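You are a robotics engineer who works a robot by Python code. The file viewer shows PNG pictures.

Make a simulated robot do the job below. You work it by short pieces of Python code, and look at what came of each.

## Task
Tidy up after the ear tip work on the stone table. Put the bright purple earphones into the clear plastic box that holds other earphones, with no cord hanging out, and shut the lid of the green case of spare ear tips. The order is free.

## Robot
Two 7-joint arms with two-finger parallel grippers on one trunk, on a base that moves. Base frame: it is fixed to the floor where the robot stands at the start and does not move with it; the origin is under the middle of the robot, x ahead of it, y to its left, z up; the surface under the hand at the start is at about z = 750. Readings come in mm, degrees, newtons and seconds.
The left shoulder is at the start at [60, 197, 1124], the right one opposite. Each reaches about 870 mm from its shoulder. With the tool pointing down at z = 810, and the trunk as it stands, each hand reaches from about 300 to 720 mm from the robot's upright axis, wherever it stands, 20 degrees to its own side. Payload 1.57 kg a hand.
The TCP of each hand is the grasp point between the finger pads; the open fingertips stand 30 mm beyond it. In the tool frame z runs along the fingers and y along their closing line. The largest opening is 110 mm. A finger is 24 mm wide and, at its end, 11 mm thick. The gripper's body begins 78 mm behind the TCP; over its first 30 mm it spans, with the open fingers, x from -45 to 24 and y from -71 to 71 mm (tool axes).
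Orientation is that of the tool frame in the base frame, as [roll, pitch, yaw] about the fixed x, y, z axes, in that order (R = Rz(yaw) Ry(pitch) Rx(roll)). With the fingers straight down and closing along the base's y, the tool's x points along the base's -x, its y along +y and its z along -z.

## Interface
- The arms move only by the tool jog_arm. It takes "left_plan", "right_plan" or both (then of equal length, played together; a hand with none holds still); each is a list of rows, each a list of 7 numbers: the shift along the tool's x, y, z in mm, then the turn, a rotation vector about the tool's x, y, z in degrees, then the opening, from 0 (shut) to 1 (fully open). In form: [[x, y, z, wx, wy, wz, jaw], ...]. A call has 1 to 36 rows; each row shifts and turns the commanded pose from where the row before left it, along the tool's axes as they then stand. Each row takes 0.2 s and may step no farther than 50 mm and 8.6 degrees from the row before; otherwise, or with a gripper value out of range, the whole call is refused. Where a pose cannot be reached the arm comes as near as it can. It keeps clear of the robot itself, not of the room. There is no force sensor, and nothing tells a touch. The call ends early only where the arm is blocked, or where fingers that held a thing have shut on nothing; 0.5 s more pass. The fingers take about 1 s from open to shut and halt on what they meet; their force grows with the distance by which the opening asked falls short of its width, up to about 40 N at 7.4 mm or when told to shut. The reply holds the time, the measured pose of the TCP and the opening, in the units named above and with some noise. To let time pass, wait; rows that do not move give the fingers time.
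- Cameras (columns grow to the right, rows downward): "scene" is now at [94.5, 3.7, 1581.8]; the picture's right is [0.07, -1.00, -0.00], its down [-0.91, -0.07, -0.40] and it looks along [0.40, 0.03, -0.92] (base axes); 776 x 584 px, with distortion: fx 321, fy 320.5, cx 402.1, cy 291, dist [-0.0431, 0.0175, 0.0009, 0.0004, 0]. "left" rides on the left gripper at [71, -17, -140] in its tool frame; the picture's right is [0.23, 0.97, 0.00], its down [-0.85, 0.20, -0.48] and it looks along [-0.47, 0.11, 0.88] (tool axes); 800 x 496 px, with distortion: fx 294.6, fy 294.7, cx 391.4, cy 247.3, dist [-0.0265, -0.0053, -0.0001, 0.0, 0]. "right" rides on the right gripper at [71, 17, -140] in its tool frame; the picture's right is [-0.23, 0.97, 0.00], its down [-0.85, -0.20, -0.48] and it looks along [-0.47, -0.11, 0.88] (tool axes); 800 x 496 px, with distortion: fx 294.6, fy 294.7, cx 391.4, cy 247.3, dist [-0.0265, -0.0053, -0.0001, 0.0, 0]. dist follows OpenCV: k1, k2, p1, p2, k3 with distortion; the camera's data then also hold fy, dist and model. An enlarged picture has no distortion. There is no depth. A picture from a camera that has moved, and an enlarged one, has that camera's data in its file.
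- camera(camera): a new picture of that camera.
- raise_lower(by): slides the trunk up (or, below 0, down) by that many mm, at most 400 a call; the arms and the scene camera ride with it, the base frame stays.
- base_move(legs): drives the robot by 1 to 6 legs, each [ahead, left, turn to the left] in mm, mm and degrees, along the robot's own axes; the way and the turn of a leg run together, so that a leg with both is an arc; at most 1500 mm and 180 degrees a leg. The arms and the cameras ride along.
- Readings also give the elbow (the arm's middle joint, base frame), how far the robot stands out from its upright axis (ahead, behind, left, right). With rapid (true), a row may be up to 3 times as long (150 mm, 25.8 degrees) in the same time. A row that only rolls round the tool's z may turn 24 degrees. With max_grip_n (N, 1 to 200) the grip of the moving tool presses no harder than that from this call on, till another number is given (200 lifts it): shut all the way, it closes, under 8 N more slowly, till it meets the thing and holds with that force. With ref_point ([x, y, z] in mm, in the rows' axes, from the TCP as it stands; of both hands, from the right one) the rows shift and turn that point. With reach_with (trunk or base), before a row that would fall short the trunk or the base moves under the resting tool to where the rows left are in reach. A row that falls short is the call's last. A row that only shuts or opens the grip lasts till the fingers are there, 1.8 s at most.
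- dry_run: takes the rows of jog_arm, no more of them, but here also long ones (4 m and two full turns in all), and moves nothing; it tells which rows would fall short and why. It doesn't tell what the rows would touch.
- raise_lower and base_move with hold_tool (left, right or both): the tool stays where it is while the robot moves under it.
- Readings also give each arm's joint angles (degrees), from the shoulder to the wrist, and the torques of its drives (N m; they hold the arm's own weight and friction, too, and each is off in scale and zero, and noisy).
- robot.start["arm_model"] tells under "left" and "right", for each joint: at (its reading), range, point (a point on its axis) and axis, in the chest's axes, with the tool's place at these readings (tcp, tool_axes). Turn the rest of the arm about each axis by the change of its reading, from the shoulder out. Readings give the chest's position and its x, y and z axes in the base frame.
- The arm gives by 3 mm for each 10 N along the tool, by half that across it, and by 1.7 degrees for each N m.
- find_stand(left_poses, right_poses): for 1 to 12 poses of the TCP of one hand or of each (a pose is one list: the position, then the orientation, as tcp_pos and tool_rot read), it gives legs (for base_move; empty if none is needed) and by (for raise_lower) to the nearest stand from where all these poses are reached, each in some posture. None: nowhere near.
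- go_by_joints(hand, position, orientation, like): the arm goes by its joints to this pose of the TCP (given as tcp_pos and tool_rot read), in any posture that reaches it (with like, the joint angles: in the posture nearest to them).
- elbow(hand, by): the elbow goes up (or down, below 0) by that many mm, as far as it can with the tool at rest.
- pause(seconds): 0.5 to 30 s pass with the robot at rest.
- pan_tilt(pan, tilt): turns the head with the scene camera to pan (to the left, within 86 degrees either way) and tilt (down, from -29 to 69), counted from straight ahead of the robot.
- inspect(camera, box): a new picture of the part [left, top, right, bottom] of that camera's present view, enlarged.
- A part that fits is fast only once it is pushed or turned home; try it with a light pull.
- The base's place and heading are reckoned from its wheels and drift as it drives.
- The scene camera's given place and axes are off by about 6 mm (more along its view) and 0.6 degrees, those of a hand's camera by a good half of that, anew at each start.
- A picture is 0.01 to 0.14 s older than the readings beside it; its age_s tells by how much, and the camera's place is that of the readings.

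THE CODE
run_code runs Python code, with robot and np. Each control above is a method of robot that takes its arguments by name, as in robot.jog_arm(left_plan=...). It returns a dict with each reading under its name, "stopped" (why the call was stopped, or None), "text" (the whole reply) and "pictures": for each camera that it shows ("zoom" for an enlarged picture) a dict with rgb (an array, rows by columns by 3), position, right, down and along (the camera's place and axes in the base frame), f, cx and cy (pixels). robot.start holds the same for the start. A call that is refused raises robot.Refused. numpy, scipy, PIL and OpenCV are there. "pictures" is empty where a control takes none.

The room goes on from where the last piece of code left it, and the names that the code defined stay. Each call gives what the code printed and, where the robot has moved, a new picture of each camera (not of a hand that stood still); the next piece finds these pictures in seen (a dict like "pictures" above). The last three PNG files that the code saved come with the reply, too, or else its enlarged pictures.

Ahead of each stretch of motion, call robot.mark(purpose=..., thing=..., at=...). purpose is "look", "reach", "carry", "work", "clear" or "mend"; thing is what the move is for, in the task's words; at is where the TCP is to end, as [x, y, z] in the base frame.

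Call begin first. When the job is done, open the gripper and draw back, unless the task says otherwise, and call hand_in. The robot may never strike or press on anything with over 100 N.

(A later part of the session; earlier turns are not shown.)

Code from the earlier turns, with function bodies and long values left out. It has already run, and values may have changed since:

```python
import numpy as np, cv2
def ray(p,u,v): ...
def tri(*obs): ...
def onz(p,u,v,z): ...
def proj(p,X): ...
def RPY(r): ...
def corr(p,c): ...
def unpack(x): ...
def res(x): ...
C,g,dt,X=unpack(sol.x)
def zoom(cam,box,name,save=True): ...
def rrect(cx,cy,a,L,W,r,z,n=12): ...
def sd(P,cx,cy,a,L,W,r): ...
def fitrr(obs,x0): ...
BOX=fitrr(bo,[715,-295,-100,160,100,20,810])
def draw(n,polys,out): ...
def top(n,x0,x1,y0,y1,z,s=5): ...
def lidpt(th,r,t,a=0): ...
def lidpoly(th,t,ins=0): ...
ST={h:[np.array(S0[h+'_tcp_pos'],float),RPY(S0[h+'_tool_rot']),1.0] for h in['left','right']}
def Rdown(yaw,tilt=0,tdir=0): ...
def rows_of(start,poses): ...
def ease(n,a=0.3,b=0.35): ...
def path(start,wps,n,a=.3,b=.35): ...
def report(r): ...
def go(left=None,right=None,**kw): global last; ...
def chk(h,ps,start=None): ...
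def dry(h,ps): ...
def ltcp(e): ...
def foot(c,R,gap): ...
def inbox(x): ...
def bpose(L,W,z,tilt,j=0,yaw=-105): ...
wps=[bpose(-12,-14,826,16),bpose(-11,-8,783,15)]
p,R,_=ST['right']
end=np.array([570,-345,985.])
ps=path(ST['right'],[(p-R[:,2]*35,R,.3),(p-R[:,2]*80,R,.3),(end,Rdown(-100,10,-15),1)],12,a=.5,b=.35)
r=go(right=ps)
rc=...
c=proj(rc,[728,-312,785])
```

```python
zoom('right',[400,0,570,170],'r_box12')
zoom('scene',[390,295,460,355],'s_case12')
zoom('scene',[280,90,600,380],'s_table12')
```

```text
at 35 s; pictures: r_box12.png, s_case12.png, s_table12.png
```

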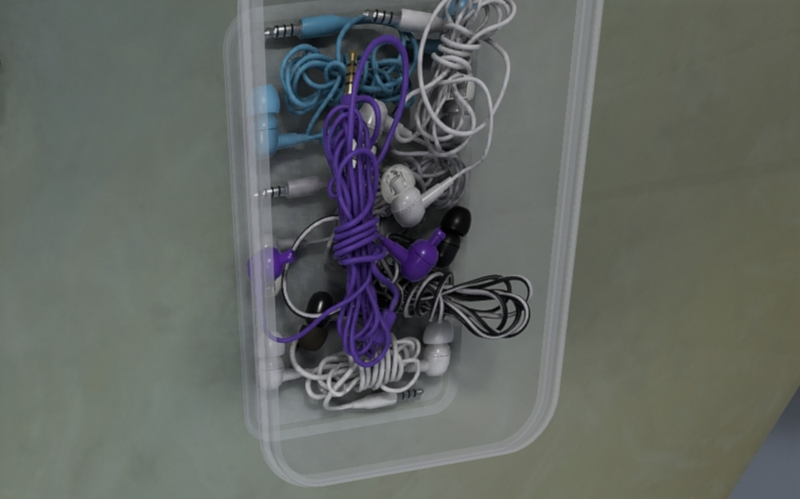

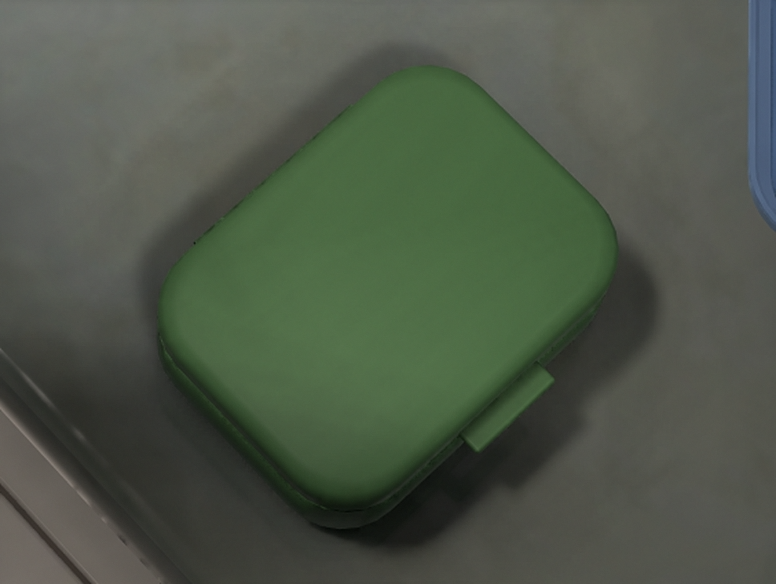

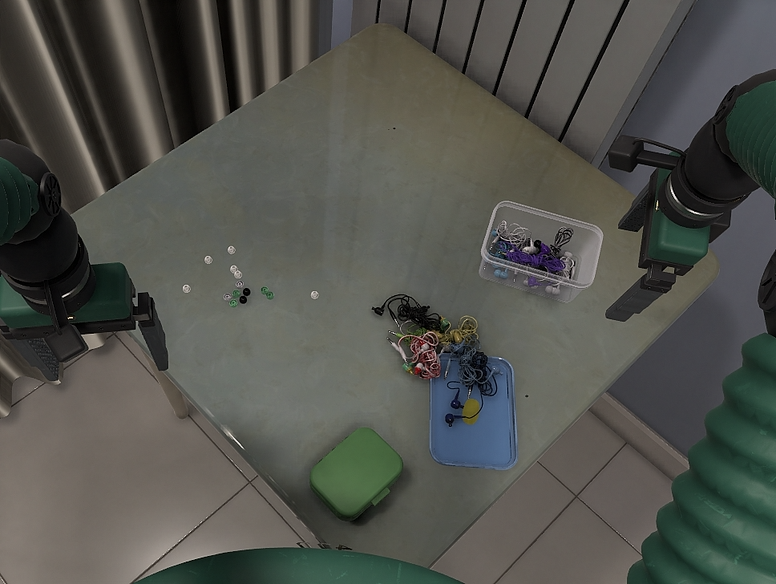

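```python
for n,a,b in[('near bud',(343,470),(266,264)),('far bud',(405,316),(420,260)),('jack',(181,327),(353,53)),('wrap',(357,367),(356,241)),('end',(503,390),(368,366)),('cord bend',(425,483),(272,338))]:
    x,e=tri(('s_box12',*a),('r_box12',*b));print(n,inbox(x),e)
```

```text
near bud [  5.1 -41.5 767.6] [0.5, 0.5]
far bud [ 12.2  19.9 774.4] [0.0, 0.0]
jack [-56.9  -6.  771.2] [0.5, 0.5]
wrap [  1.3  -7.2 775.8] [0.6, 0.6]
end [ 46.6  -5.6 782.2] [0.5, 0.5]
cord bend [ 30.9 -42.4 773.1] [0.4, 0.4]
at 35 s; pictures: none, as the robot has not moved
```

Request:
hand_in()

```text
Handed in.
```

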